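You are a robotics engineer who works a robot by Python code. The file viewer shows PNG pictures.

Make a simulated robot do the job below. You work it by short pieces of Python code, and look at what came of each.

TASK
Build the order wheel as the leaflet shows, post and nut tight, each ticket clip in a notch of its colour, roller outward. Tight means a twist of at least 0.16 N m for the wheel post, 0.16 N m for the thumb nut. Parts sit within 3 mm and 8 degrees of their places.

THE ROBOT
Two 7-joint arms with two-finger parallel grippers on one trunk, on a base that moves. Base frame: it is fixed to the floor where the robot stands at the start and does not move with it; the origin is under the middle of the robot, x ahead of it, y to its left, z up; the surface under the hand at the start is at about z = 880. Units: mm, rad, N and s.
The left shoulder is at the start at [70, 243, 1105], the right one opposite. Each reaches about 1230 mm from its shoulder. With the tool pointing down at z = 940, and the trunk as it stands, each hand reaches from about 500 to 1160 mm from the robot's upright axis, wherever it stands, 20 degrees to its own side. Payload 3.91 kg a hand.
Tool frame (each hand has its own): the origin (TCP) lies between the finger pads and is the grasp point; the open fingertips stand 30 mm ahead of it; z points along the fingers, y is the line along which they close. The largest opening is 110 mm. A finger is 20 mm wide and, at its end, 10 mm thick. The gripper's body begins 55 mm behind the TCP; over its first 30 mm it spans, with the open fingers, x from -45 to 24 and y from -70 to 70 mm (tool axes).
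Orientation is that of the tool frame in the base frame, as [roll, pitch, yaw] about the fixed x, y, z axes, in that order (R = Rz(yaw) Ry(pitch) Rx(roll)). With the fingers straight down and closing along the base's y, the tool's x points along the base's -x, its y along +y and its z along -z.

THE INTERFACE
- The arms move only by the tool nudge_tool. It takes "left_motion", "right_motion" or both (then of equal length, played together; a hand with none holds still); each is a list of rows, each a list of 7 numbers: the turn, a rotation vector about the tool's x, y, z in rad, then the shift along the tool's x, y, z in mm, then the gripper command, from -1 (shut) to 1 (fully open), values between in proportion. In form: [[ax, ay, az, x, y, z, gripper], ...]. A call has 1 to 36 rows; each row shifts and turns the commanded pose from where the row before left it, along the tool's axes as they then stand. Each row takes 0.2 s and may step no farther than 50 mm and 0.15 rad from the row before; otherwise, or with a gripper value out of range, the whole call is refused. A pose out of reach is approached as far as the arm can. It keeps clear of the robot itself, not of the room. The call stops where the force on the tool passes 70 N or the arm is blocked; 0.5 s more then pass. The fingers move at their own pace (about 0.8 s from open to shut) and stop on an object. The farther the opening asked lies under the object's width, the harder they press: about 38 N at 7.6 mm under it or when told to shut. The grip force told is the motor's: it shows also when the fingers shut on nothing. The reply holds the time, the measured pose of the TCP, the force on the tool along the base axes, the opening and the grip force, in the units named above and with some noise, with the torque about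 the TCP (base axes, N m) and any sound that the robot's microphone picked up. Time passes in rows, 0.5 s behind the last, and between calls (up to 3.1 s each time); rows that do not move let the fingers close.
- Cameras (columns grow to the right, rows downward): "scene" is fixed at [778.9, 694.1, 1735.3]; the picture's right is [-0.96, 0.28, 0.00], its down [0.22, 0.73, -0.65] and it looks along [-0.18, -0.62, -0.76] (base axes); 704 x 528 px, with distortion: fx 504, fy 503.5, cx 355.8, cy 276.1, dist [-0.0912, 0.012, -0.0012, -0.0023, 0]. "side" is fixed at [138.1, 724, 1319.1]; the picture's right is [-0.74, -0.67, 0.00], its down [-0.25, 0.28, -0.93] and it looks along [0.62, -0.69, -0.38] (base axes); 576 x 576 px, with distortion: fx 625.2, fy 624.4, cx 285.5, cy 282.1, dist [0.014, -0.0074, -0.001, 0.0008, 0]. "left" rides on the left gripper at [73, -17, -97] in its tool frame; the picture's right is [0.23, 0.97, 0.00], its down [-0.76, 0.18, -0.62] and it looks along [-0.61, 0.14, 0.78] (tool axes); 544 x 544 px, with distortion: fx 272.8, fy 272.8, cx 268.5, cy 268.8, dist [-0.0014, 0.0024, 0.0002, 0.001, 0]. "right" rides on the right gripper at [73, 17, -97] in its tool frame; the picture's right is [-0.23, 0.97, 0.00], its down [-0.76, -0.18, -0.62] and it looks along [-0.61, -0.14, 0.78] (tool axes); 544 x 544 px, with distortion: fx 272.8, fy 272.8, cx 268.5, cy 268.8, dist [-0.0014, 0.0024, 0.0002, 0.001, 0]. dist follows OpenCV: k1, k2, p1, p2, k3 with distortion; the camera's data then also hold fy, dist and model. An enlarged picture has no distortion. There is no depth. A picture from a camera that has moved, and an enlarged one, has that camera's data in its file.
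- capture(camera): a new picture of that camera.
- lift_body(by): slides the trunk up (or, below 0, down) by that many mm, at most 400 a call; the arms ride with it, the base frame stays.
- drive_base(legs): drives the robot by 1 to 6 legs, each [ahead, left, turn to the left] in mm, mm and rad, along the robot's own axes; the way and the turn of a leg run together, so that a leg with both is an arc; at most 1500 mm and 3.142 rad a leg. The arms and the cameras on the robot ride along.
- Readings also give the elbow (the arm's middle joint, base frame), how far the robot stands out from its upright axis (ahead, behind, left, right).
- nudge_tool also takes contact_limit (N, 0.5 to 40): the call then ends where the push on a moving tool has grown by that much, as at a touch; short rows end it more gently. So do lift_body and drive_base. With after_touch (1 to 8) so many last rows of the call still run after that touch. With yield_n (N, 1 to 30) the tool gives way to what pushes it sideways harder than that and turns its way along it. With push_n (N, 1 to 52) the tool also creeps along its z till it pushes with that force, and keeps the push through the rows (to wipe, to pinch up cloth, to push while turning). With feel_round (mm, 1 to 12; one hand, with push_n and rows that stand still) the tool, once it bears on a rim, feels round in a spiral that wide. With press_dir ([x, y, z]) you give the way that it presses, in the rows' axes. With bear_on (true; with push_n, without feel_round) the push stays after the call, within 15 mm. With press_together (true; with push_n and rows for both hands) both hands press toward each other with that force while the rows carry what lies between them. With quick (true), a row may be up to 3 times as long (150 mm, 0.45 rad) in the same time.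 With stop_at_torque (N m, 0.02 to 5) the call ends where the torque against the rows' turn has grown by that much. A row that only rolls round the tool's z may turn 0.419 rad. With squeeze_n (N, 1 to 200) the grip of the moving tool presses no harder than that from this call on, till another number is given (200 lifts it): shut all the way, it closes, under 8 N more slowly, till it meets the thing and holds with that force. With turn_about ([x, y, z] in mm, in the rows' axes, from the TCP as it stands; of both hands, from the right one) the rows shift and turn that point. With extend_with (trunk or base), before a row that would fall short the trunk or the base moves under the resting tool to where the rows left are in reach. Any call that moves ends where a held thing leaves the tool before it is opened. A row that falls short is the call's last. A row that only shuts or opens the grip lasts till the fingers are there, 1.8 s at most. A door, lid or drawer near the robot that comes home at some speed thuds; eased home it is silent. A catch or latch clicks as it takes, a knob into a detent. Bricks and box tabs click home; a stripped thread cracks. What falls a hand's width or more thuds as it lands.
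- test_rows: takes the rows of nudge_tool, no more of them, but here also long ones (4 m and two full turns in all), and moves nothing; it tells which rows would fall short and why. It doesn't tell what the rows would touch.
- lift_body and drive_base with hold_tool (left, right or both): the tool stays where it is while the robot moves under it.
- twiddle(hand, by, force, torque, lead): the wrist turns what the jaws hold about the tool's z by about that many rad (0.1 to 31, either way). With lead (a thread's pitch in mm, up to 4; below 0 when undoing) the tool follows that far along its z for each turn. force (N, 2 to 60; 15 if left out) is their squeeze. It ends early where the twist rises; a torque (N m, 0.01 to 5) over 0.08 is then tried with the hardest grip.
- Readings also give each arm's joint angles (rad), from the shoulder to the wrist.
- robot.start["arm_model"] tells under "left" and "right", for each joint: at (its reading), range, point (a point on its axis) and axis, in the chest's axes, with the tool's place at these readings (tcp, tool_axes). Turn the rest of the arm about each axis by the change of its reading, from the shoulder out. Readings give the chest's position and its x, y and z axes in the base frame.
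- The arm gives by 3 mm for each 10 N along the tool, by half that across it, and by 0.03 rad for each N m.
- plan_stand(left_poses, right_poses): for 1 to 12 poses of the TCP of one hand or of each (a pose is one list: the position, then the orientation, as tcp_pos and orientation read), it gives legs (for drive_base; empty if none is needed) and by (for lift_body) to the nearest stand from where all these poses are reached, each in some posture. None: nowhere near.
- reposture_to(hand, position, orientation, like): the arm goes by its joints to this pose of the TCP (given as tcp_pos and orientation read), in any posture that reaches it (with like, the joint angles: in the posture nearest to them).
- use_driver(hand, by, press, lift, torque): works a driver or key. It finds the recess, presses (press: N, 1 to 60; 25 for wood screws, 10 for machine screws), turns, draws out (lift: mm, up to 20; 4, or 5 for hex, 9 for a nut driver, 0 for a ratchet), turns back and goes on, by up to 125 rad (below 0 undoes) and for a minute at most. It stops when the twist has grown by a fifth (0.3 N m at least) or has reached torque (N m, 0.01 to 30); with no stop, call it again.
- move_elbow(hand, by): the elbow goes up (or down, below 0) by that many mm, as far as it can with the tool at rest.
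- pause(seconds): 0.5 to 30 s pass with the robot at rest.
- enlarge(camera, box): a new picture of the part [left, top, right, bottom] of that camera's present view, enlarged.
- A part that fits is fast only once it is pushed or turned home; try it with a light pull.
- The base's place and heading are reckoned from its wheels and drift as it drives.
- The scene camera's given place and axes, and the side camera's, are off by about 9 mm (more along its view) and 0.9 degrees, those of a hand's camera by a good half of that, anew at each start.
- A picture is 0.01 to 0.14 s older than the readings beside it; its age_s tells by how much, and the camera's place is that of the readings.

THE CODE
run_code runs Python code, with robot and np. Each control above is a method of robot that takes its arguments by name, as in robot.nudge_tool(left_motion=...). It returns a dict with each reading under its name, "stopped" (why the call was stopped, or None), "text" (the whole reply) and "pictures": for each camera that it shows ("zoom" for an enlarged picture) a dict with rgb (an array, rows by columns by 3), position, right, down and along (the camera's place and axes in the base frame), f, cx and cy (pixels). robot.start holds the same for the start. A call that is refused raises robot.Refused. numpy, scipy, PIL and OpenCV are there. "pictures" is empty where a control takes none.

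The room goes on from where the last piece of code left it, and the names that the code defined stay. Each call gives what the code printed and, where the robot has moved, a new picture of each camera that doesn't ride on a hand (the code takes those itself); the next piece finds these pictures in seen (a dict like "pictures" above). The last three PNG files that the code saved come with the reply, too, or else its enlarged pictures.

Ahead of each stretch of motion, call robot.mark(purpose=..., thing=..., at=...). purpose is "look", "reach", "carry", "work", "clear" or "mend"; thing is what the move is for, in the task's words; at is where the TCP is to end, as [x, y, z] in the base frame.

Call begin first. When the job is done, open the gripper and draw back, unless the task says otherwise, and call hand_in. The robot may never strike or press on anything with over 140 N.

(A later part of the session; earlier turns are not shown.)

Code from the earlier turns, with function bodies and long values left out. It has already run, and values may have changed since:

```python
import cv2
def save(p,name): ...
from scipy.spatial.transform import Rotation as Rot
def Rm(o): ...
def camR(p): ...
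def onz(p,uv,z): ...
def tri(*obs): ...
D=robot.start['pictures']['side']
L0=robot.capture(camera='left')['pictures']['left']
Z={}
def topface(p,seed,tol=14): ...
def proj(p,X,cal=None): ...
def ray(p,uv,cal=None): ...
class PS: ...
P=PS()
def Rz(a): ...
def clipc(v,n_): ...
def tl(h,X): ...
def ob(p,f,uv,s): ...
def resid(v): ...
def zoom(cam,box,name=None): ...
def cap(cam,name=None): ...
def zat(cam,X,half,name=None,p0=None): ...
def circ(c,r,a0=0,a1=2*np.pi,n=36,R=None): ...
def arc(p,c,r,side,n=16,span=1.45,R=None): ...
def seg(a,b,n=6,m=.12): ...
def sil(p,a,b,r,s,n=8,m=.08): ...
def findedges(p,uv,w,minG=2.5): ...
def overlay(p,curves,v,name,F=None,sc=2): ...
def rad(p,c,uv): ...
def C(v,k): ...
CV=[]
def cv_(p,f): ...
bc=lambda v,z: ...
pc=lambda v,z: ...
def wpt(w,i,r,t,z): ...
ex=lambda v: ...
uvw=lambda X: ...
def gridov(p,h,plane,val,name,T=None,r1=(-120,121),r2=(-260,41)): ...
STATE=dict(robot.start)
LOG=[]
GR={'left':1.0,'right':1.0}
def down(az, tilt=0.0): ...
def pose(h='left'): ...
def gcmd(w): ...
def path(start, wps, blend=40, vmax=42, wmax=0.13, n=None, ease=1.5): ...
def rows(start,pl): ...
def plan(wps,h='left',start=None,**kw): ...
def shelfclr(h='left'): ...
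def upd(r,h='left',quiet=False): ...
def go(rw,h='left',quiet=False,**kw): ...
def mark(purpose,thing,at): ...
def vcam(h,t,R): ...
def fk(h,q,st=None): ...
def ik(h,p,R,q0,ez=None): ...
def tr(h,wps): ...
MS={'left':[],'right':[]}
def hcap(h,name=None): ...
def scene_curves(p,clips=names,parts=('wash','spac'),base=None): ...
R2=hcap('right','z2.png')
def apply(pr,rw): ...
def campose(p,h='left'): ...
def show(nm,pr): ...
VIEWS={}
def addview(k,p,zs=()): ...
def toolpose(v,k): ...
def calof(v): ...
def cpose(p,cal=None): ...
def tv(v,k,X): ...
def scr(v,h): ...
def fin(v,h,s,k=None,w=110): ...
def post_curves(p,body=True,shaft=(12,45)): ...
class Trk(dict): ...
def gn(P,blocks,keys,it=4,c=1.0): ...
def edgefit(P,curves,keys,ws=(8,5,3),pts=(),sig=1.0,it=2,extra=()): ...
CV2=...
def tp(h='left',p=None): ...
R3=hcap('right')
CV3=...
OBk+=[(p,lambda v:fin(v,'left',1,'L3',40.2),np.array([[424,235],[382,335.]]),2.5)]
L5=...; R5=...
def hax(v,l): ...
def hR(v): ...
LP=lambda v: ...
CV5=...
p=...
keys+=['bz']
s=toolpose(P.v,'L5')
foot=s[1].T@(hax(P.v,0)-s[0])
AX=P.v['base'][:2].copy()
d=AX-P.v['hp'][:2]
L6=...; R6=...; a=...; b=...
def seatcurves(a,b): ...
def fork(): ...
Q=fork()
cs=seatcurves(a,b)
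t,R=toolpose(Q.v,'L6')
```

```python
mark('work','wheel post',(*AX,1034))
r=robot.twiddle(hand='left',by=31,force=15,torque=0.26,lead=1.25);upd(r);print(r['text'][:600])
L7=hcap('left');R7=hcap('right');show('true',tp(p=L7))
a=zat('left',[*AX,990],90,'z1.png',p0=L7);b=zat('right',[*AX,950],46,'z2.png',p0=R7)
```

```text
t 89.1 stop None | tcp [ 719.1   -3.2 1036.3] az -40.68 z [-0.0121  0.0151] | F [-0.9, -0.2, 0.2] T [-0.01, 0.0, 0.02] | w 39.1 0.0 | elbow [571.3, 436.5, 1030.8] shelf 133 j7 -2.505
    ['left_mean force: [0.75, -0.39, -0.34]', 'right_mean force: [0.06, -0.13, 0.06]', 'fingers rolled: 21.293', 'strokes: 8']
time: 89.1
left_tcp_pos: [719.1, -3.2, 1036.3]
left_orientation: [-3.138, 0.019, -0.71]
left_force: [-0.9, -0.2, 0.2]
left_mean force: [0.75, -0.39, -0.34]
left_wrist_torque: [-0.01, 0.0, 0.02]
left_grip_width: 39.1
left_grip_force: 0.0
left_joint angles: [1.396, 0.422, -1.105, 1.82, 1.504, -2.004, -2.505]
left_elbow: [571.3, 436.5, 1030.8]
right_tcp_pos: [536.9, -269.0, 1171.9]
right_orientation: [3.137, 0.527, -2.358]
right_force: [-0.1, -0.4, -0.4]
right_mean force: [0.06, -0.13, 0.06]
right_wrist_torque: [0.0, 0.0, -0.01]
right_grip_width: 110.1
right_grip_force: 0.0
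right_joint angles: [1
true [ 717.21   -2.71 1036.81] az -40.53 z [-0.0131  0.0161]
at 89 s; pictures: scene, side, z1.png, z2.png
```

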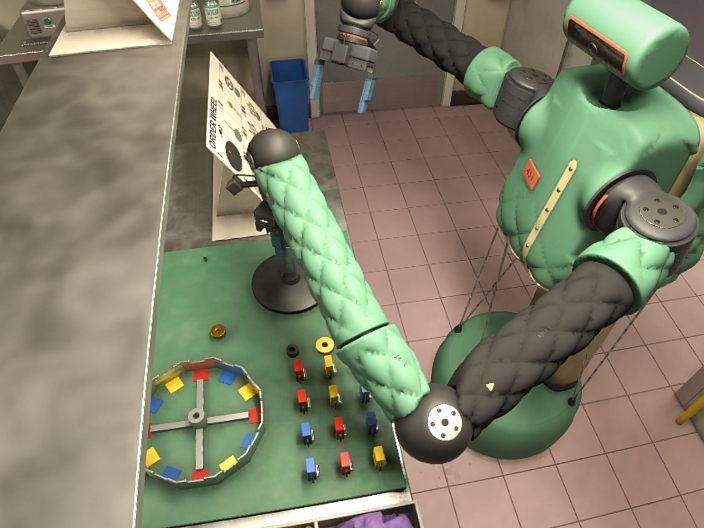

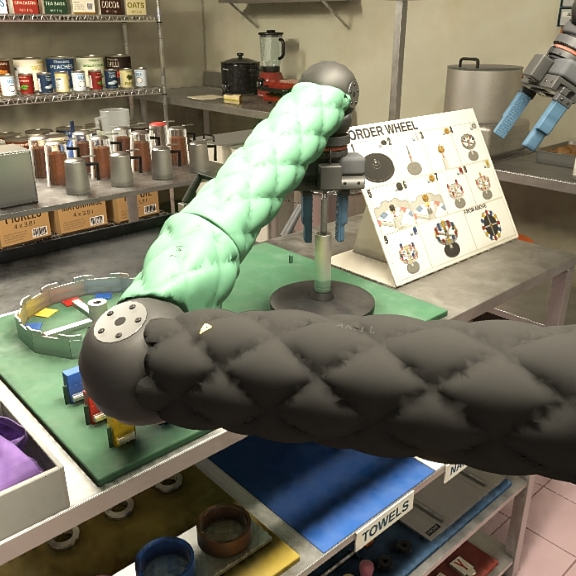

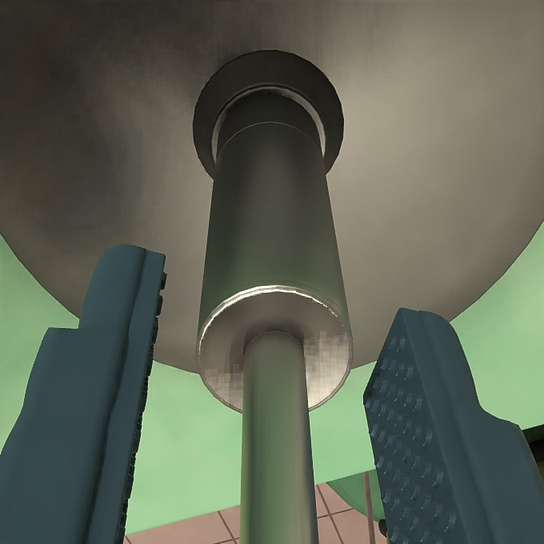

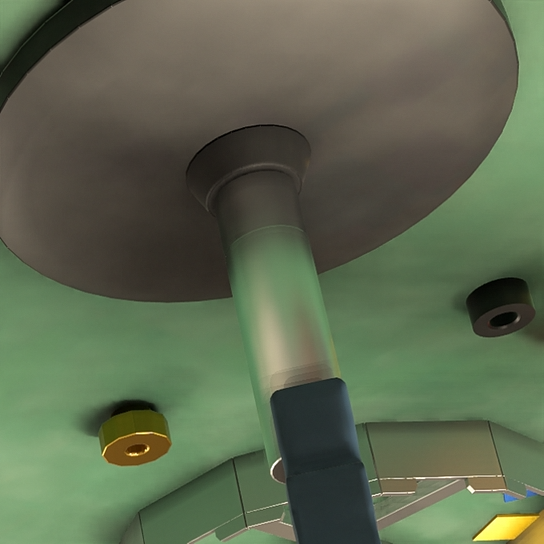

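```python
print(r['text'][600:])
addview('L7',L7,[a]);addview('R7',R7,[b])
Q=fork();Q.add('hp',[*AX,922,0,0],[3,3,3,.05,.05]);Q.add('vL7',np.zeros(6),[1.5,1.5,1.5,.003,.003,.003]);Q.add('vR7',np.zeros(6),[1.5,1.5,1.5,.003,.003,.003])
cs=seatcurves(a,b);print(edgefit(Q,cs,['hp','vL7','vR7'],(12,6,3)))
for k in ('hp','vL7','vR7'): print(k,Q.v[k],Q.sd[k])
t,R=toolpose(Q.v,'L7');show('true',(t,R));print('shoulder in tool',R.T@(hax(Q.v,LP(Q.v))-t),'foot',R.T@(hax(Q.v,0)-t))
overlay(a,cs,Q.v,'z1.png',sc=1)
c=zoom('side',[275,215,371,311],'z2.png')
L7a,R7a=a,b;CV7=cs
```

```text
.728, 1.274, -1.141, 2.365, -1.306, 1.438, -2.766]
right_elbow: [259.1, -749.3, 1149.7]
trunk travel left (down, up): [-551.0, 389.0]
robot x, y, heading: [1.0, 0.3, 0.0]
stands out: [813.0, 270.0, 520.0, 840.0]
chest position: [9.7, -3.6, 1103.1]
chest axes: [[1.0, 0.0, -0.0086], [0.0, 1.0, 0.0027], [0.0086, -0.0027, 1.0]]
fingers rolled: 21.293
strokes: 8
(0.20905769633706942, 221)
hp [719.5608  -3.983  921.2799  -0.0026   0.0025] [0.1215 0.0943 0.1532 0.0025 0.0019]
vL7 [ 0.6984 -0.2897  0.4877 -0.0005  0.0001  0.0002] [0.1985 0.2503 0.2474 0.0019 0.0017 0.003 ]
vR7 [ 0.2335 -0.4214  1.1075 -0.0013 -0.0023  0.0014] [0.4913 0.8368 0.7237 0.0015 0.0013 0.0023]
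true [ 717.92   -2.93 1036.31] az -40.54 z [-0.0133  0.0157]
shoulder in tool [ 1.9891 -0.2202 19.7716] foot [  4.2666   0.1082 114.969 ]
at 89 s; pictures: z1.png, z2.png
```

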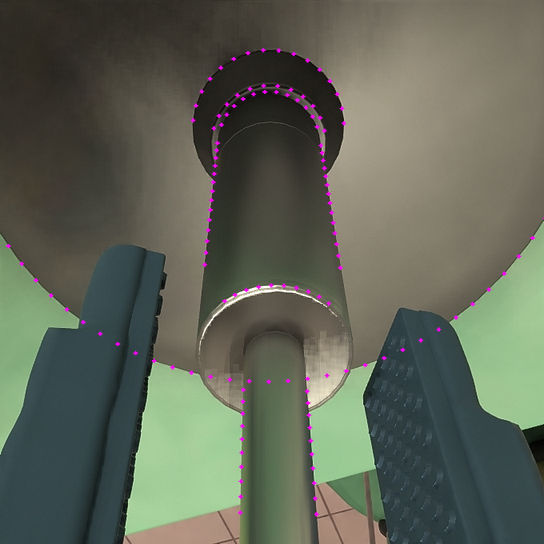

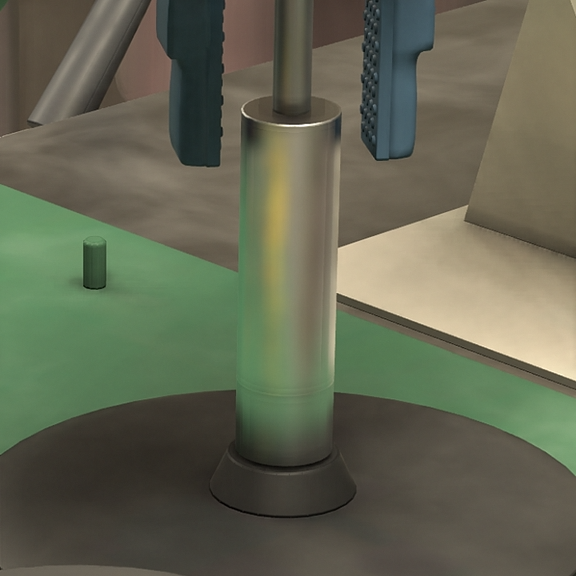

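```python
mark('work','wheel post',(*AX,1034))
r=robot.move_elbow(hand='left',by=330);upd(r);print(r['left_joint angles'])
L8=hcap('left');show('true',tp(p=L8))
a=zat('left',[*AX,990],90,'z1.png',p0=L8);b=zoom('side',[275,215,371,311],'z2.png')
addview('L8',L8,[a])
Q=fork();Q.add('hp',[*AX,922,0,0],[3,3,3,.05,.05]);Q.add('vL8',np.zeros(6),[1.5,1.5,1.5,.003,.003,.003])
cs=seatcurves(a,b);print(edgefit(Q,cs,['hp','vL8'],(12,6,3)))
for k in ('hp','vL8'): print(k,Q.v[k],Q.sd[k])
t,R=toolpose(Q.v,'L8');show('true',(t,R));print('shoulder in tool',R.T@(hax(Q.v,LP(Q.v))-t),'foot',R.T@(hax(Q.v,0)-t))
```

```text
t 91.9 stop None | tcp [ 720.2   -4.  1036.8] az -40.68 z [-0.0121  0.0151] | F [0.4, -0.3, -0.2] T [-0.03, 0.04, 0.0] | w 39.1 0.1 | elbow [506.7, 433.3, 1368.0] shelf 131 j7 -2.653
[2.147, 0.419, -2.047, 1.819, 2.046, -1.276, -2.653]
true [ 719.06   -2.43 1035.94] az -40.51 z [-0.0134  0.0161]
(0.24999999997738187, 220)
hp [719.9712  -4.4265 922.1327  -0.0088   0.0031] [0.1135 0.0992 0.0905 0.0022 0.0017]
vL8 [ 0.6098  1.6224 -0.0082  0.0004 -0.0042  0.0003] [0.2265 0.1372 0.2484 0.0011 0.0019 0.003 ]
true [ 718.48   -4.06 1035.93] az -40.53 z [-0.0163  0.0191]
shoulder in tool [ 1.0082 -0.2983 18.5504] foot [  4.1995  -0.244  113.7256]
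at 92 s; pictures: scene, side, z1.png, z2.png
```

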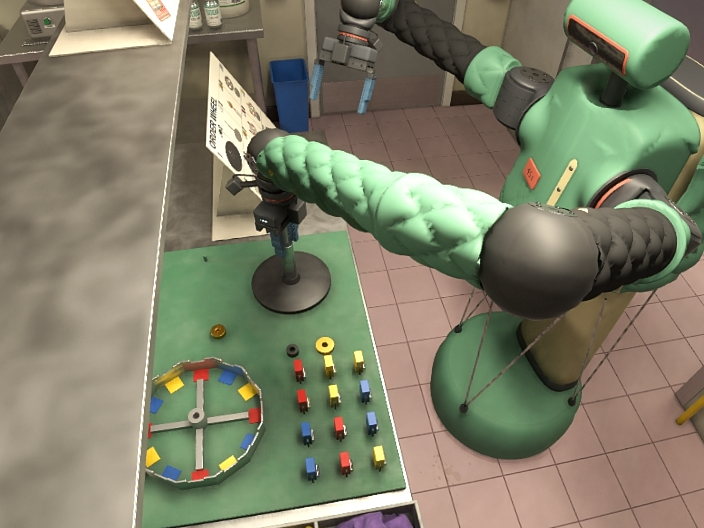

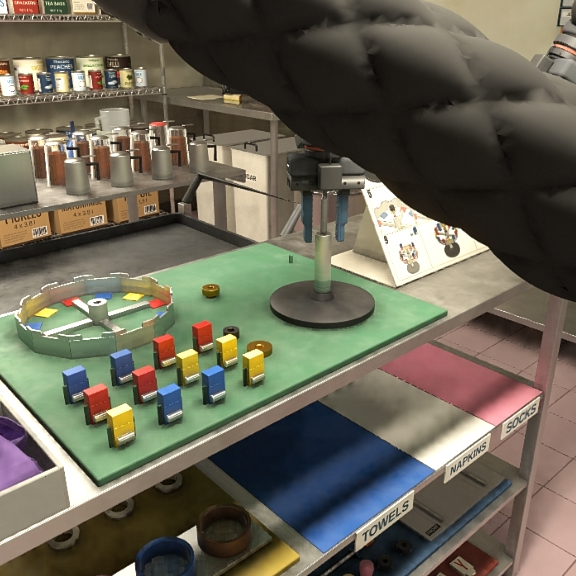

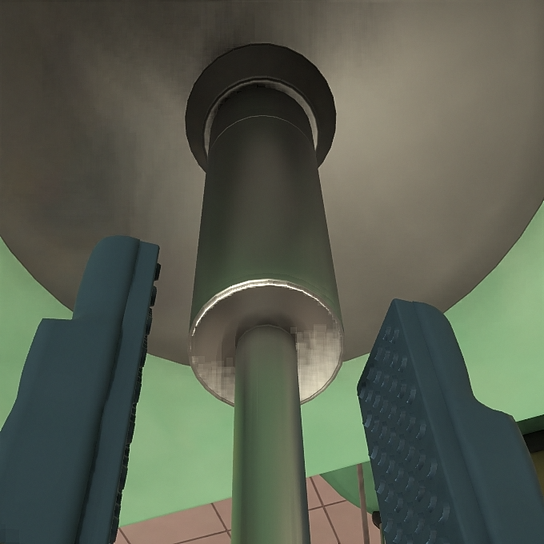

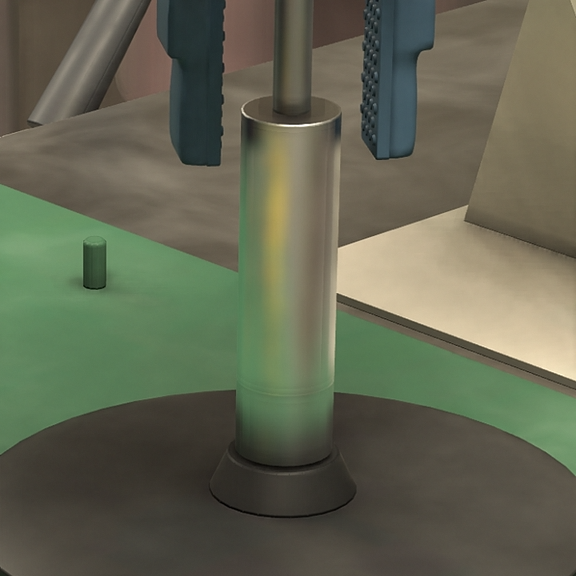

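```python
s=(np.array([718.3,-3.7,1036.1]),tp(p=L8)[1])
go(rows(s,[(np.array([719.3,-3.8,1034.8]),down(-40.5),GR['left'] if False else gcmd(39))]))
r=robot.twiddle(hand='left',by=16,force=15,torque=0.26,lead=1.25);upd(r);print(r['text'][:200],'...',r['text'][-300:])
L9=hcap('left');show('true',tp(p=L9))
a=zat('left',[*AX,990],90,'z1.png',p0=L9);b=zoom('side',[275,215,371,311],'z2.png')
```

```text
t 92.4 stop None | tcp [ 720.1   -4.  1035.3] az -40.62 z [0.0009 0.0026] | F [-0.7, 0.8, -0.1] T [-0.03, -0.01, 0.01] | w 39.1 0.1 | elbow [505.2, 437.8, 1366.1] shelf 134 j7 -2.648
    ["left joints allow a turn about the tool's z of: [0.349, -5.934]"]
t 133.0 stop the twist at the wrist rose to the torque asked for | tcp [ 719.1   -4.2 1036.1] az 124.39 z [-0.0018  0.0072] | F [-1.2, 0.4, 0.7] T [-0.05, 0.0, -0.03] | w 39.9 0.0 | elbow [567.9, 463.4, 1127.8] shelf 134 j7 0.374
    ['left_mean force: [-0.43, -0.15, 0.4]', 'right_mean force: [0.32, -0.04, 0.22]', 'fingers rolled: 3.63', 'strokes: 5']
time: 133.0
left_tcp_pos: [719.1, -4.2, 1036.1]
left_orientation: [3.139, -0.007, 2.171]
left_force: [-1.2, 0.4, 0.7]
left_mean force: [-0.43, -0.15, 0.4]
left_wrist_torque: [-0.05, 0.0, -0.03]
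left_g ... [-550.0, 390.0]
robot x, y, heading: [1.0, 0.3, 0.0]
stands out: [779.0, 270.0, 544.0, 840.0]
chest position: [9.5, -2.0, 1104.4]
chest axes: [[1.0, 0.0, -0.0085], [0.0, 1.0, 0.0025], [0.0085, -0.0025, 1.0]]
fingers rolled: 3.63
strokes: 5
stopped: the twist at the wrist rose to the torque asked for
true [ 718.76   -4.71 1035.31] az 124.45 z [-0.0031  0.0055]
at 133 s; pictures: scene, side, z1.png, z2.png
```

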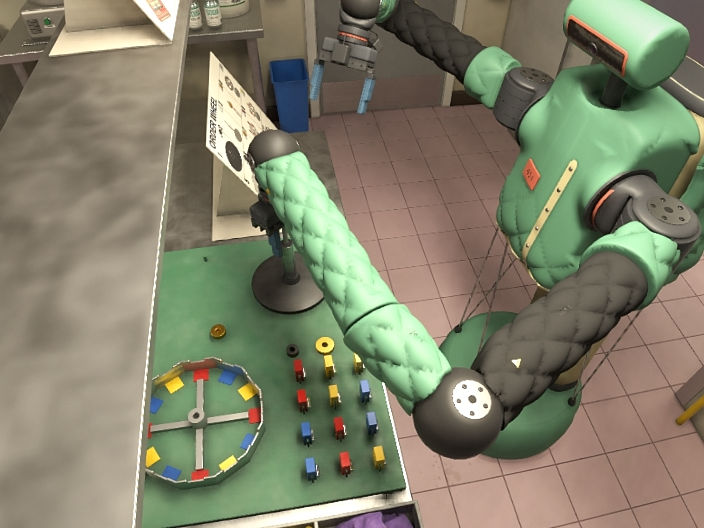

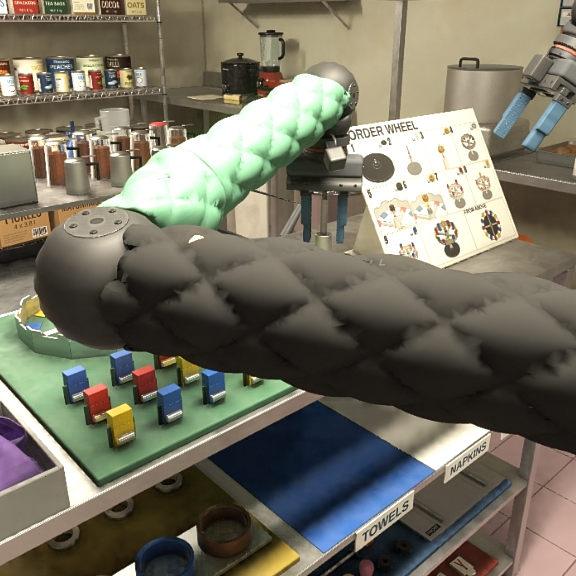

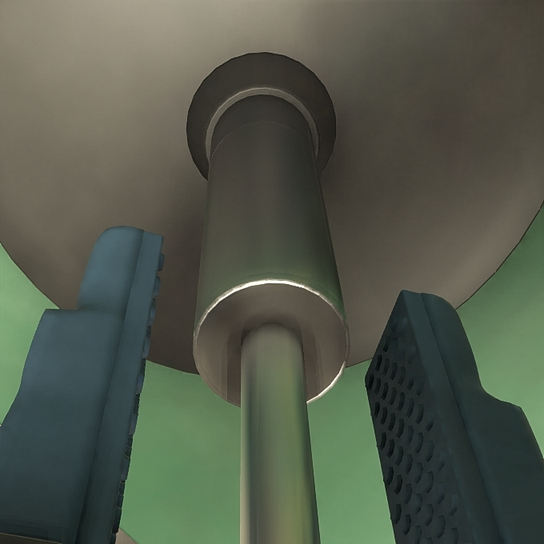

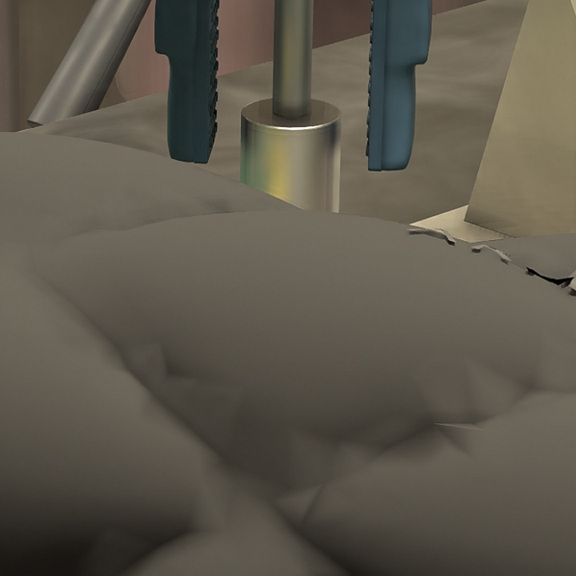

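```python
R9=hcap('right');b=zat('right',[*AX,950],46,'z1.png',p0=R9)
addview('L9',L9,[a]);addview('R9',R9,[b])
WIDE=[1.,1.,1.,.003,.003,.003]
Q=fork();Q.add('hp',[*AX,921,0,0],[3,3,3,.05,.05]);Q.add('vL9',np.zeros(6),WIDE);Q.add('vR9',np.zeros(6),[.2,.2,.2,.0007,.0007,.0007])
cs=seatcurves(a,b);print(edgefit(Q,cs,['hp','vL9','vR9'],(10,6,3)))
for k in ('hp','vL9','vR9'): print(k,Q.v[k],Q.sd[k])
P.v['hp']=Q.v['hp'].copy()
s=toolpose(Q.v,'L9');show('true',s)
AZ=84.2
W=P.v['wash'][:2].copy();ZM=P.v['zm'][0];print(W,ZM)
e=s[1][:,0]
rw=plan([(s[0]+e*38+[0,0,12],s[1],gcmd(44)),((690,135,1020),down(AZ),gcmd(50)),((*W,975),down(AZ),gcmd(50)),((*W,ZM+31.8),down(AZ),gcmd(50))],start=s,blend=[15,40,30],vmax=35,ease=2.5)
print(len(rw),robot.test_rows(left_motion=rw)['text'])
print('bin',tri((D,(66,463)),(L0,(370,205))), onz(D,(66,463),950))
```

```text
(0.3000679389783948, 218)
hp [718.9943  -3.7896 921.3948   0.0035   0.0001] [0.0962 0.0881 0.1431 0.002  0.0019]
vL9 [ 0.7906  0.6452 -0.1631 -0.0046 -0.0014  0.0001] [0.1919 0.2197 0.2386 0.0016 0.0016 0.003 ]
vR9 [ 0.127  -0.3108  0.1277  0.0016  0.0007  0.0004] [0.1656 0.1651 0.1859 0.0004 0.0004 0.0006]
true [ 718.84   -3.7  1035.48] az 124.44 z [0.0015 0.0069]
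[688.7564 172.4085] 891.5599999296677
13 every row is in reach
bin (array([617.2413, 496.0207, 924.7203]), [10.4, 10.4]) [599.5249 512.9614 950.    ]
at 133 s; pictures: scene, side, z1.png
```

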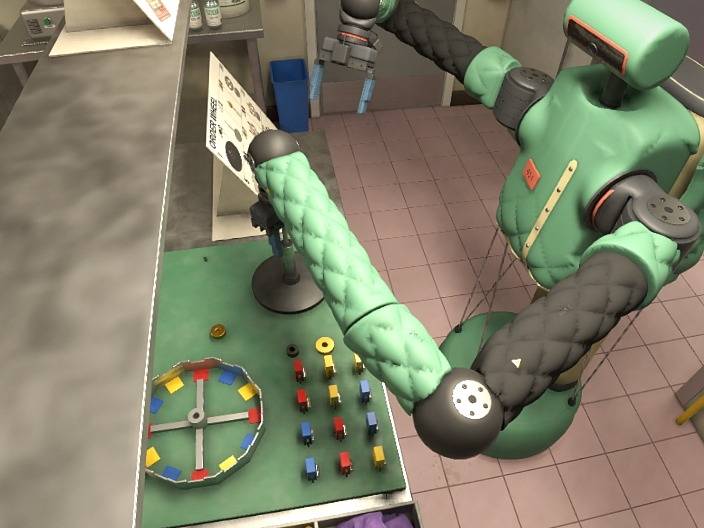

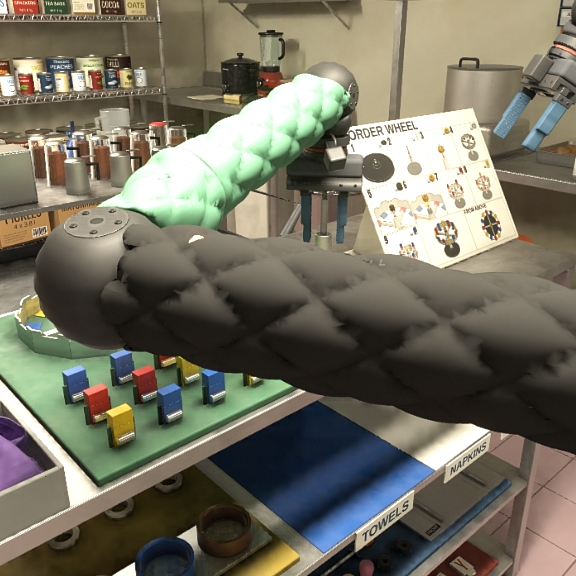

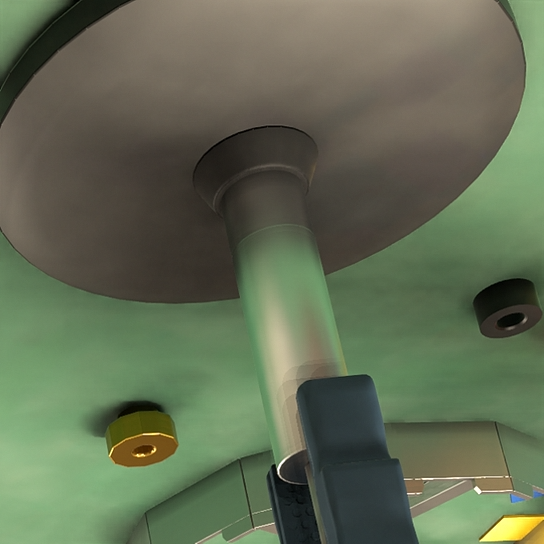

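```python
mark('reach','washer',(*W,ZM+31.5))
go(rw)
L10=hcap('left');show('cam',tp(p=L10))
a=zat('left',[*W,900],70,'z1.png',p0=L10)
def tmpview(Q,p,zs,k='T',sig=WIDE):
    h=p['cam'];VIEWS[k]=(h,*campose(p,h),p.get('st'))
    t,R=tp(h,p);rp,rR=pose(h)
    d0=np.r_[R.T@(rp-t)*.35,Rot.from_matrix(R.T@rR).as_rotvec()*.4]
    Q.add('v'+k,d0,sig)
    for q in (p,*zs): q['view']=k
Q=fork();tmpview(Q,L10,[a])
cs=[(a,lambda v:circ(C(v,'wash'),v['wash'][3],n=40)),(a,lambda v:circ(C(v,'wash'),v['wash'][4],n=16)),(a,lambda v:arc(a,np.r_[v['wash'][:2],v['zm']],v['wash'][3],'near',12,1.0))]
print(edgefit(Q,cs,['vT'],(12,6,3)));s=toolpose(Q.v,'T');show('true',s);print(Q.v['vT'],s[1].T@(C(Q.v,'wash')-s[0]))
overlay(a,cs,Q.v,'z1.png',sc=1)
```

```text
t 136.1 stop None | tcp [687.3 172.6 923.3] az 84.40 z [-0.0033  0.0033] | F [0.6, -0.6, -0.2] T [0.0, -0.02, -0.03] | w 49.7 0.1 | elbow [458.0, 619.6, 1069.2] shelf 254 j7 -0.487
    ["left joints allow a turn about the tool's z of: [2.443, -3.491]"]
cam [687.77 171.9  922.15] az 84.33 z [-0.0029 -0.0003]
(0.2921530469116696, 65)
true [689.34 172.48 922.91] az 84.36 z [-0.0016  0.0001]
[ 0.7321  1.4978 -0.763  -0.0012  0.0005 -0.0005] [-0.1305 -0.5338 22.5721]
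at 136 s; pictures: scene, side, z1.png
```

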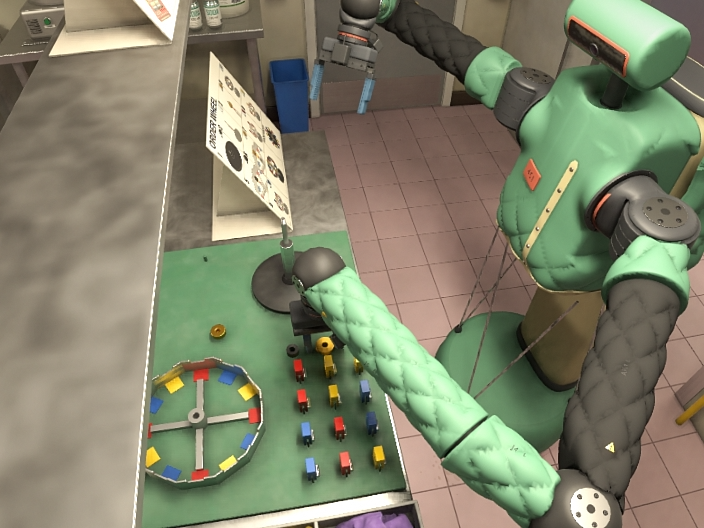

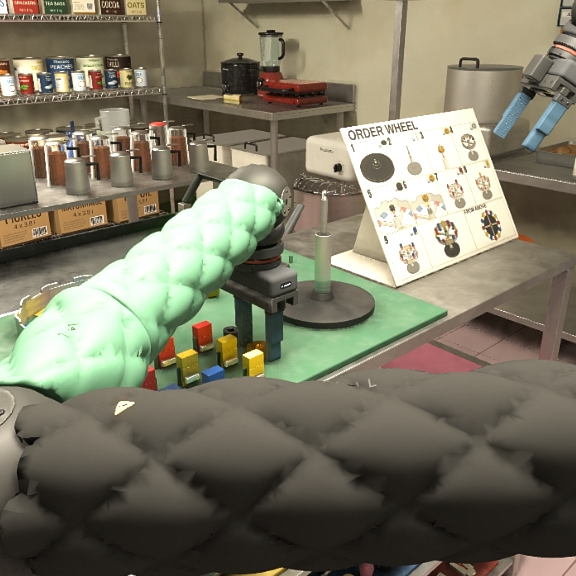

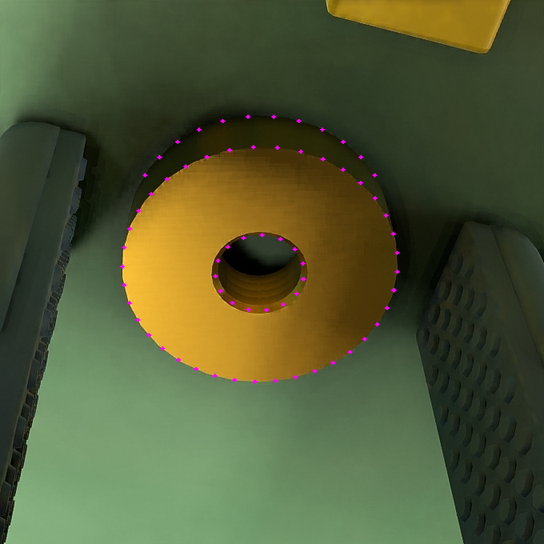

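```python
R10=hcap('right');b=zat('right',[*AX,1050],46,p0=R10);c=zat('side',[*AX,1020],52);d=zat('scene',[*AX,1020],46)
addview('R10',R10,[b])
def topcurves(p,body=True):
    cs=[]
    for s_ in (-1,1):
        if body: cs.append((p,lambda v,s_=s_:sil(p,hax(v,20),hax(v,LP(v)),v['post'][2],s_,14)))
        cs.append((p,lambda v,s_=s_:sil(p,hax(v,LP(v)+14),hax(v,v['pl'][0]-2),v['post'][4],s_,14)))
    cs.append((p,lambda v:arc(p,hax(v,LP(v)),v['post'][2]-.2,'near',10,1.1,hR(v))))
    cs.append((p,lambda v:arc(p,hax(v,v['pl'][1]),v['post'][7]-.6,'far',5,.9)))
    cs.append((p,lambda v:arc(p,hax(v,v['pl'][0]),v['post'][4]-.3,'near',5,.9)))
    return cs
P.add('pl',[150,163.7],[2,2])
Q=fork();Q.add('hp',[719.1,-3.8,921.2,0,0],[.3,.3,.5,.02,.02]);Q.add('vR10',P.v['vR5'],[.3,.3,.3,.001,.001,.001])
cs=topcurves(b)+topcurves(c)+topcurves(d);print(edgefit(Q,cs,['hp','pl','vR10'],(8,5,3)))
print(Q.v['hp'],Q.v['pl'],Q.v['vR10'],hax(Q.v,LP(Q.v)),hax(Q.v,Q.v['pl'][0]),hax(Q.v,Q.v['pl'][1]))
overlay(c,cs,Q.v,'z1.png',sc=1);overlay(b,cs,Q.v,'z2.png',sc=1)
P.v['hp']=Q.v['hp'].copy();P.v['pl']=Q.v['pl'].copy()
go([[0,0,0,-.1,-.5,0,gcmd(44)],[0,0,0,0,0,0,-1]])
if 32<STATE['left_grip_width']<38:
    mark('carry','washer',(*AX,1045))
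    r=robot.lift_body(by=200,hold_tool='right');upd(r);upd(r,'right')
    L11=hcap('left');show('cam',tp(p=L11))
```

```text
(0.23850208495315187, 216)
[719.2309  -3.7456 921.5486  -0.0008  -0.0005] [151.0892 163.7816] [ 0.1009 -0.3343  0.1987  0.0014  0.0009 -0.0001] [ 719.1538   -3.7893 1016.7732] [ 719.1086   -3.8149 1072.6377] [ 719.0983   -3.8207 1085.3301]
t 137.9 stop None | tcp [687.5 172.6 923.8] az 84.45 z [-0.0058 -0.0015] | F [-0.2, 1.4, 4.2] T [0.11, -0.05, 0.02] | w 34.3 37.5 | elbow [457.8, 618.5, 1068.4] shelf 253 j7 -0.489
    ["left joints allow a turn about the tool's z of: [2.443, -3.491]"]
t 141.6 stop None | tcp [ 687.7  172.2 1121.2] az 84.34 z [-0.007  -0.0033] | F [-0.4, -0.2, -0.4] T [0.01, 0.0, 0.0] | w 34.3 37.6 | elbow [456.6, 621.0, 1269.6] shelf 127 j7 -0.487
t 141.6 stop None | tcp [ 537.5 -268.8 1169.7] az -135.10 z [0.353  0.3582] | F [-0.2, 0.6, -0.5] T [-0.01, -0.05, 0.03] | w 110.1 0.2 | elbow [207.5, -766.5, 1298.7] shelf 286 j7 -2.782
cam [ 689.41  172.21 1120.53] az 84.43 z [-0.008  -0.0034]
at 142 s; pictures: scene, side, z1.png, z2.png
```

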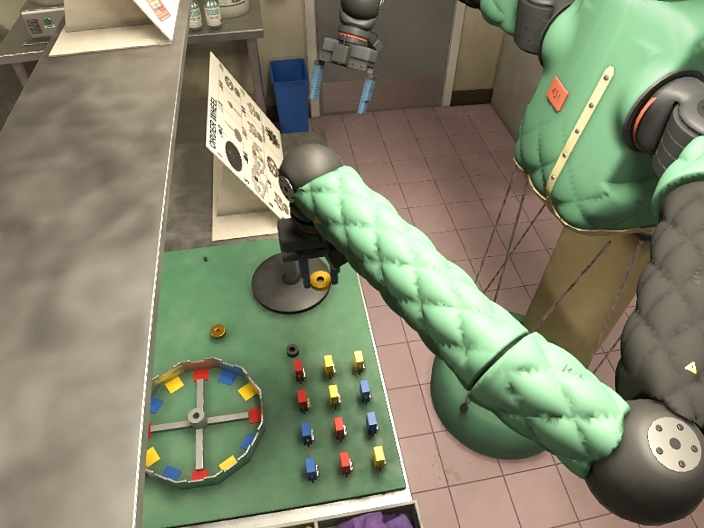

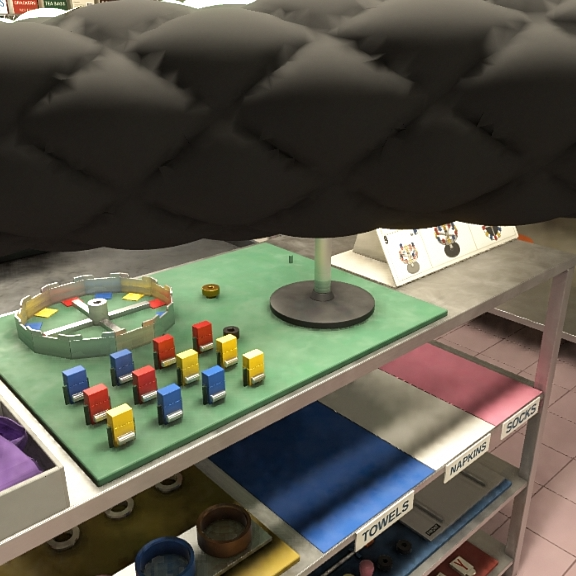

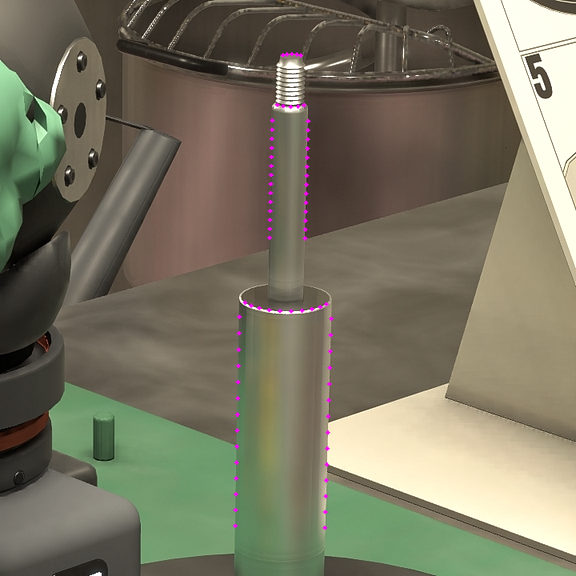

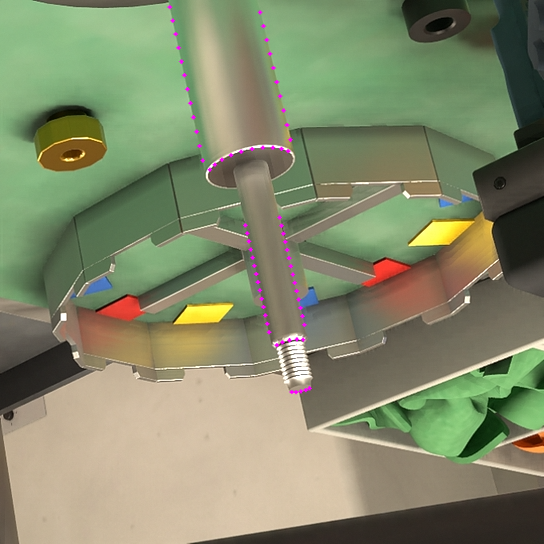

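```python
AX=np.array([719.1,-3.8])
def inhand(v,k,key,z=0):
    # ring held in the hand: v[key]=x,y,z,tiltx,tilty in the tool frame; returns centre and axes (z up the ring's axis)
    t,R=toolpose(v,k);h=v[key];Rr=R@cv2.Rodrigues(np.array([h[3],h[4],0.]))[0]@np.diag([1,-1,-1.]);return t+R@h[:3]+Rr[:,2]*z,Rr
def ring_curves(p,k,key,ro,ri,th,spans=((-1.1,1.1),(2.1,4.2))):
    cs=[(p,lambda v,sp=sp:circ(inhand(v,k,key)[0],ro,*sp,14,inhand(v,k,key)[1])) for sp in spans]
    if ri: cs.append((p,lambda v:circ(inhand(v,k,key)[0],ri,n=20,R=inhand(v,k,key)[1])))
    if th: cs.append((p,lambda v:circ(inhand(v,k,key,-th)[0],ro,-.9,.9,12,inhand(v,k,key)[1])))
    return cs
s=tp(p=L11);s=(s[0]*.6+pose()[0]*.4,s[1])
rw=plan([((700,100,1130),down(AZ),-1),((*AX,1130),down(AZ),-1),((*AX,1122),down(AZ),-1)],start=s,blend=[30,8],vmax=30,ease=2.5)
go(rw)
def look_post(name1='z1.png',name2='z2.png',zl=1075,hl=85):
    L=hcap('left');Rr_=hcap('right');a=zat('left',[*AX,zl],hl,name1,p0=L);a2=zat('left',[*AX,960],85,p0=L);b=zat('right',[*AX,1065],46,name2,p0=Rr_)
    return L,Rr_,a,a2,b
L12,R12,a,a2,b=look_post();save(a2,'z3.png');show('cam',tp(p=L12))
```

```text
t 143.8 stop None | tcp [ 718.2   -4.6 1124.6] az 84.28 z [0.0019 0.0028] | F [-0.4, 0.5, -0.5] T [-0.01, 0.02, -0.01] | w 34.3 37.7 | elbow [558.7, 474.2, 1265.8] shelf 82 j7 -0.326
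    ["left joints allow a turn about the tool's z of: [2.618, -3.316]"]
cam [ 718.04   -5.06 1123.09] az 84.41 z [ 0.0029 -0.    ]
at 144 s; pictures: scene, side, z1.png, z2.png, z3.png
```

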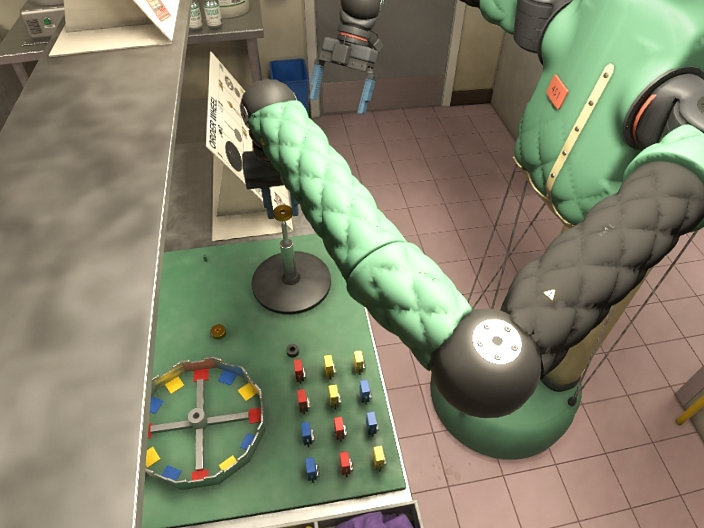

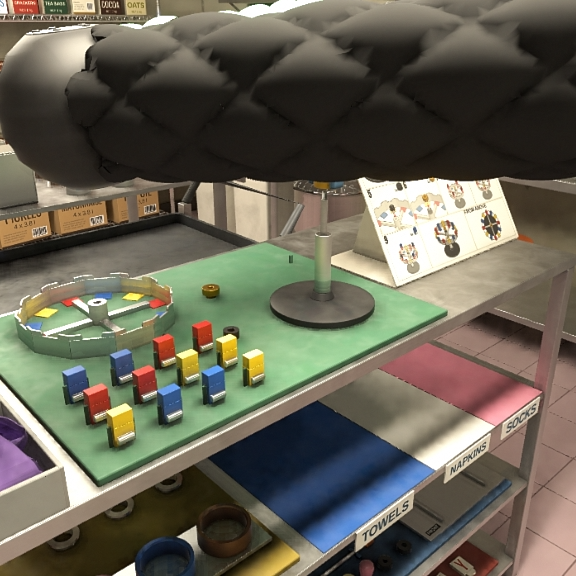

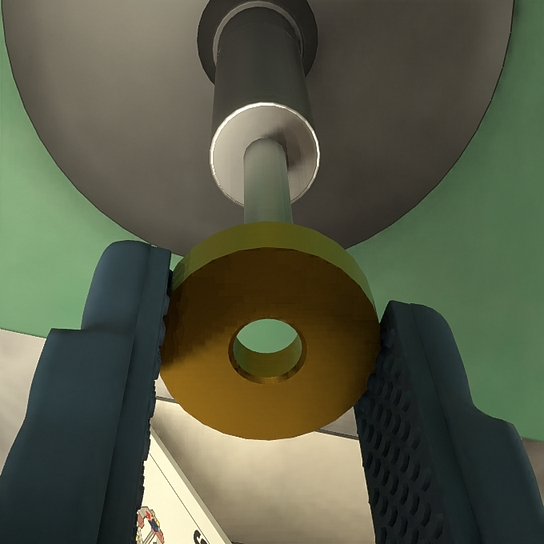

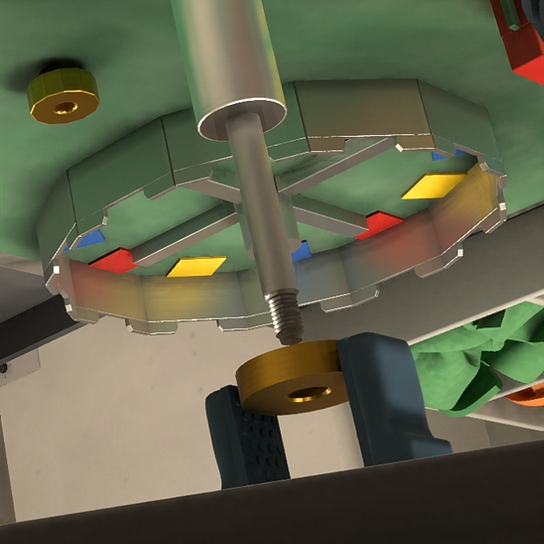

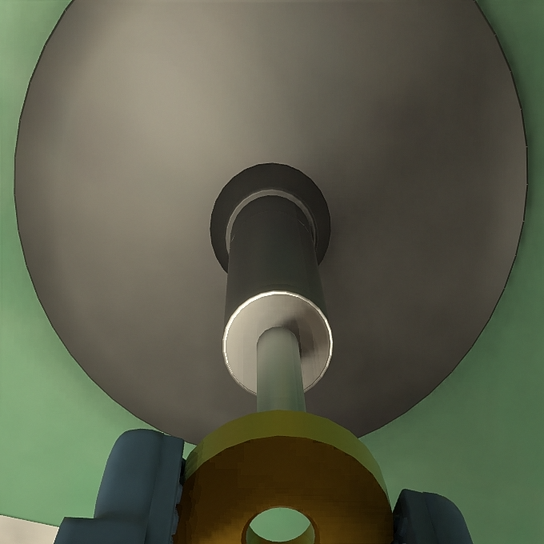

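```python
def postbase_curves(p,shaft=(8,30),disc=(2.6,6.9),sh=True):
    cs=[(p,lambda v:arc(p,bc(v,v['bz'][0]),v['boss'][0],'near',16,1.45)),(p,lambda v:circ(bc(v,v['base'][3]),v['base'][2],disc[0],disc[0]+1.3,14)),(p,lambda v:circ(bc(v,v['base'][3]),v['base'][2],disc[1]-1.3,disc[1],14))]
    if sh: cs+=[(p,lambda v:arc(p,hax(v,LP(v)),v['post'][2]-.2,'near',24,2.3,hR(v)))]
    for s_ in (-1,1):
        cs.append((p,lambda v,s_=s_:sil(p,hax(v,5),hax(v,LP(v)-10),v['post'][2],s_,8)))
        if shaft: cs.append((p,lambda v,s_=s_:sil(p,hax(v,LP(v)+shaft[0]),hax(v,LP(v)+shaft[1]),v['post'][4],s_,8)))
    return cs
d=zat('scene',[*AX,1070],46)
Q=fork();tmpview(Q,L12,[a,a2]);tmpview(Q,R12,[b],'TR');Q.add('ih',[0,0,22.7,0,0],[2,2,2,.03,.03])
cs=postbase_curves(a2,disc=(2.3,6.9))+ring_curves(a,'T','ih',17.95,6.2,9)+topcurves(b)+ring_curves(b,'T','ih',17.95,6.2,0,((2.3,4.0),(-.5,.3)))+topcurves(d)+ring_curves(d,'T','ih',17.95,6.2,0)
print(edgefit(Q,cs,['vT','vTR','ih'],(12,8,5,3)));s=toolpose(Q.v,'T');show('true',s)
print(Q.v['vT'],Q.sd['vT'],Q.v['vTR'],Q.v['ih'],Q.sd['ih']);cb=inhand(Q.v,'T','ih',-9);print(cb[0],cb[1][:,2])
overlay(a,cs,Q.v,'z1.png',sc=1);overlay(b,cs,Q.v,'z2.png',sc=1);overlay(d,cs,Q.v,'z3.png',sc=1)
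```

```text
(0.2670657924902681, 376)
true [ 717.7    -3.83 1123.8 ] az 84.33 z [ 0.005  -0.0005]
[ 1.1954 -0.4486 -0.7153 -0.0021 -0.0003  0.0013] [0.1295 0.0758 0.1646 0.0005 0.0007 0.003 ] [ 0.0759 -0.7241  0.9485  0.0005 -0.0006  0.0014] [ 0.1479 -0.1835 22.8161  0.0037  0.0045] [0.0898 0.0468 0.1654 0.005  0.003 ]
[ 717.6641   -3.638  1091.9838] [-0.0018 -0.0044  1.    ]
at 144 s; pictures: z1.png, z2.png, z3.png
```

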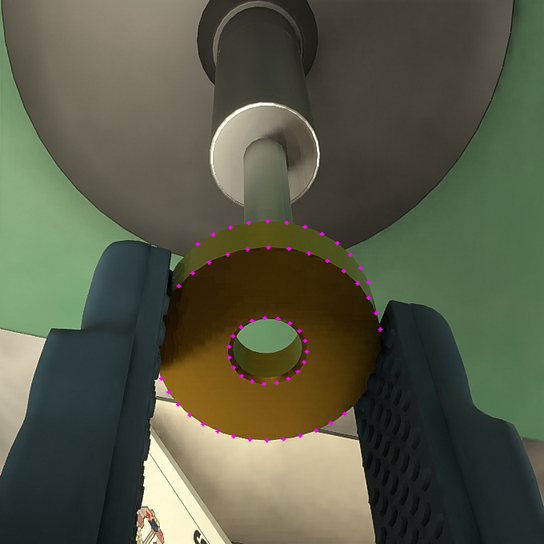

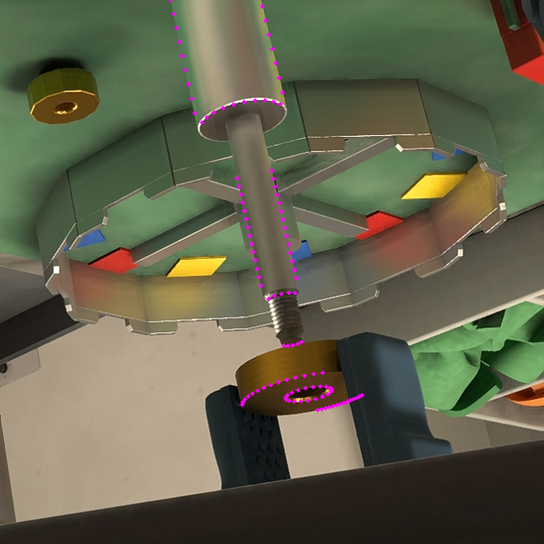

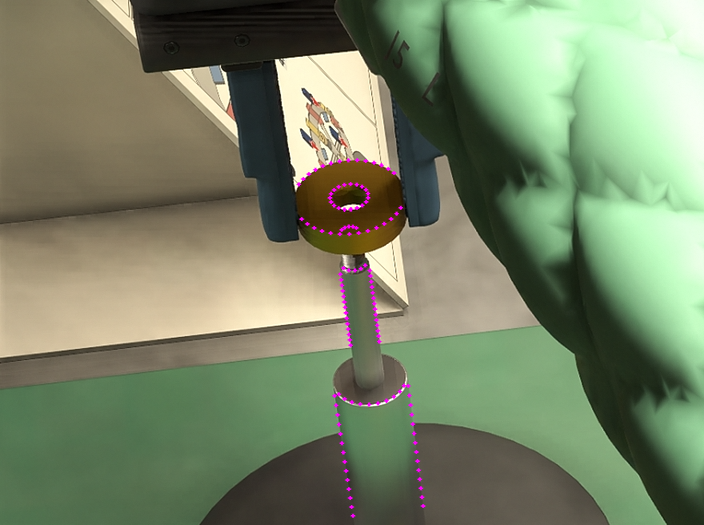

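```python
def rmix(A,B,f): return Rot.from_rotvec(Rot.from_matrix(B@A.T).as_rotvec()*f).as_matrix()@A
def lin(s,d,step,g,R=None):
    n=int(np.ceil(np.linalg.norm(d)/step));return [(s+np.array(d,float)*(i+1)/n,R,g) for i in range(n)]
Rc=rmix(s[1],pose()[1],.4)
p1=s[0]+np.r_[AX-cb[0][:2],-3.]
pl=[(p1,down(AZ),-1)]+lin(p1,[0,0,-24],4,-1,down(AZ))+lin(p1+[0,0,-24],[0,0,-44],5,-1,down(AZ))+lin(p1+[0,0,-68],[0,0,-8],2,-1,down(AZ))
go(rows((s[0],Rc),pl),contact_limit=5)
L13=hcap('left');R13=hcap('right');show('cam',tp(p=L13))
a=zat('left',[*AX,1010],85,'z1.png',p0=L13);b=zat('right',[*AX,1030],46,'z2.png',p0=R13)
```

```text
t 148.2 stop stopped in row 20 (left hand): the force on the tool changed by as much as was asked; the commanded pose now lies on the row's line, as far along as the tool got | tcp [ 719.2   -3.8 1047.6] az 83.88 z [-0.0001  0.005 ] | F [-0.3, 0.7, 1.5] T [0.0, 0.0, 0.0] | w 34.3 37.6 | elbow [556.1, 472.5, 1228.4] shelf 126 j7 -0.347
    ["left joints allow a turn about the tool's z of: [2.618, -3.491]", "stopped in row 20 (left hand): the force on the tool changed by as much as was asked; the commanded pose now lies on the row's line, as far along as the tool got"]
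cam [ 719.97   -5.31 1047.58] az 83.88 z [0.001  0.0025]
at 148 s; pictures: scene, side, z1.png, z2.png
```

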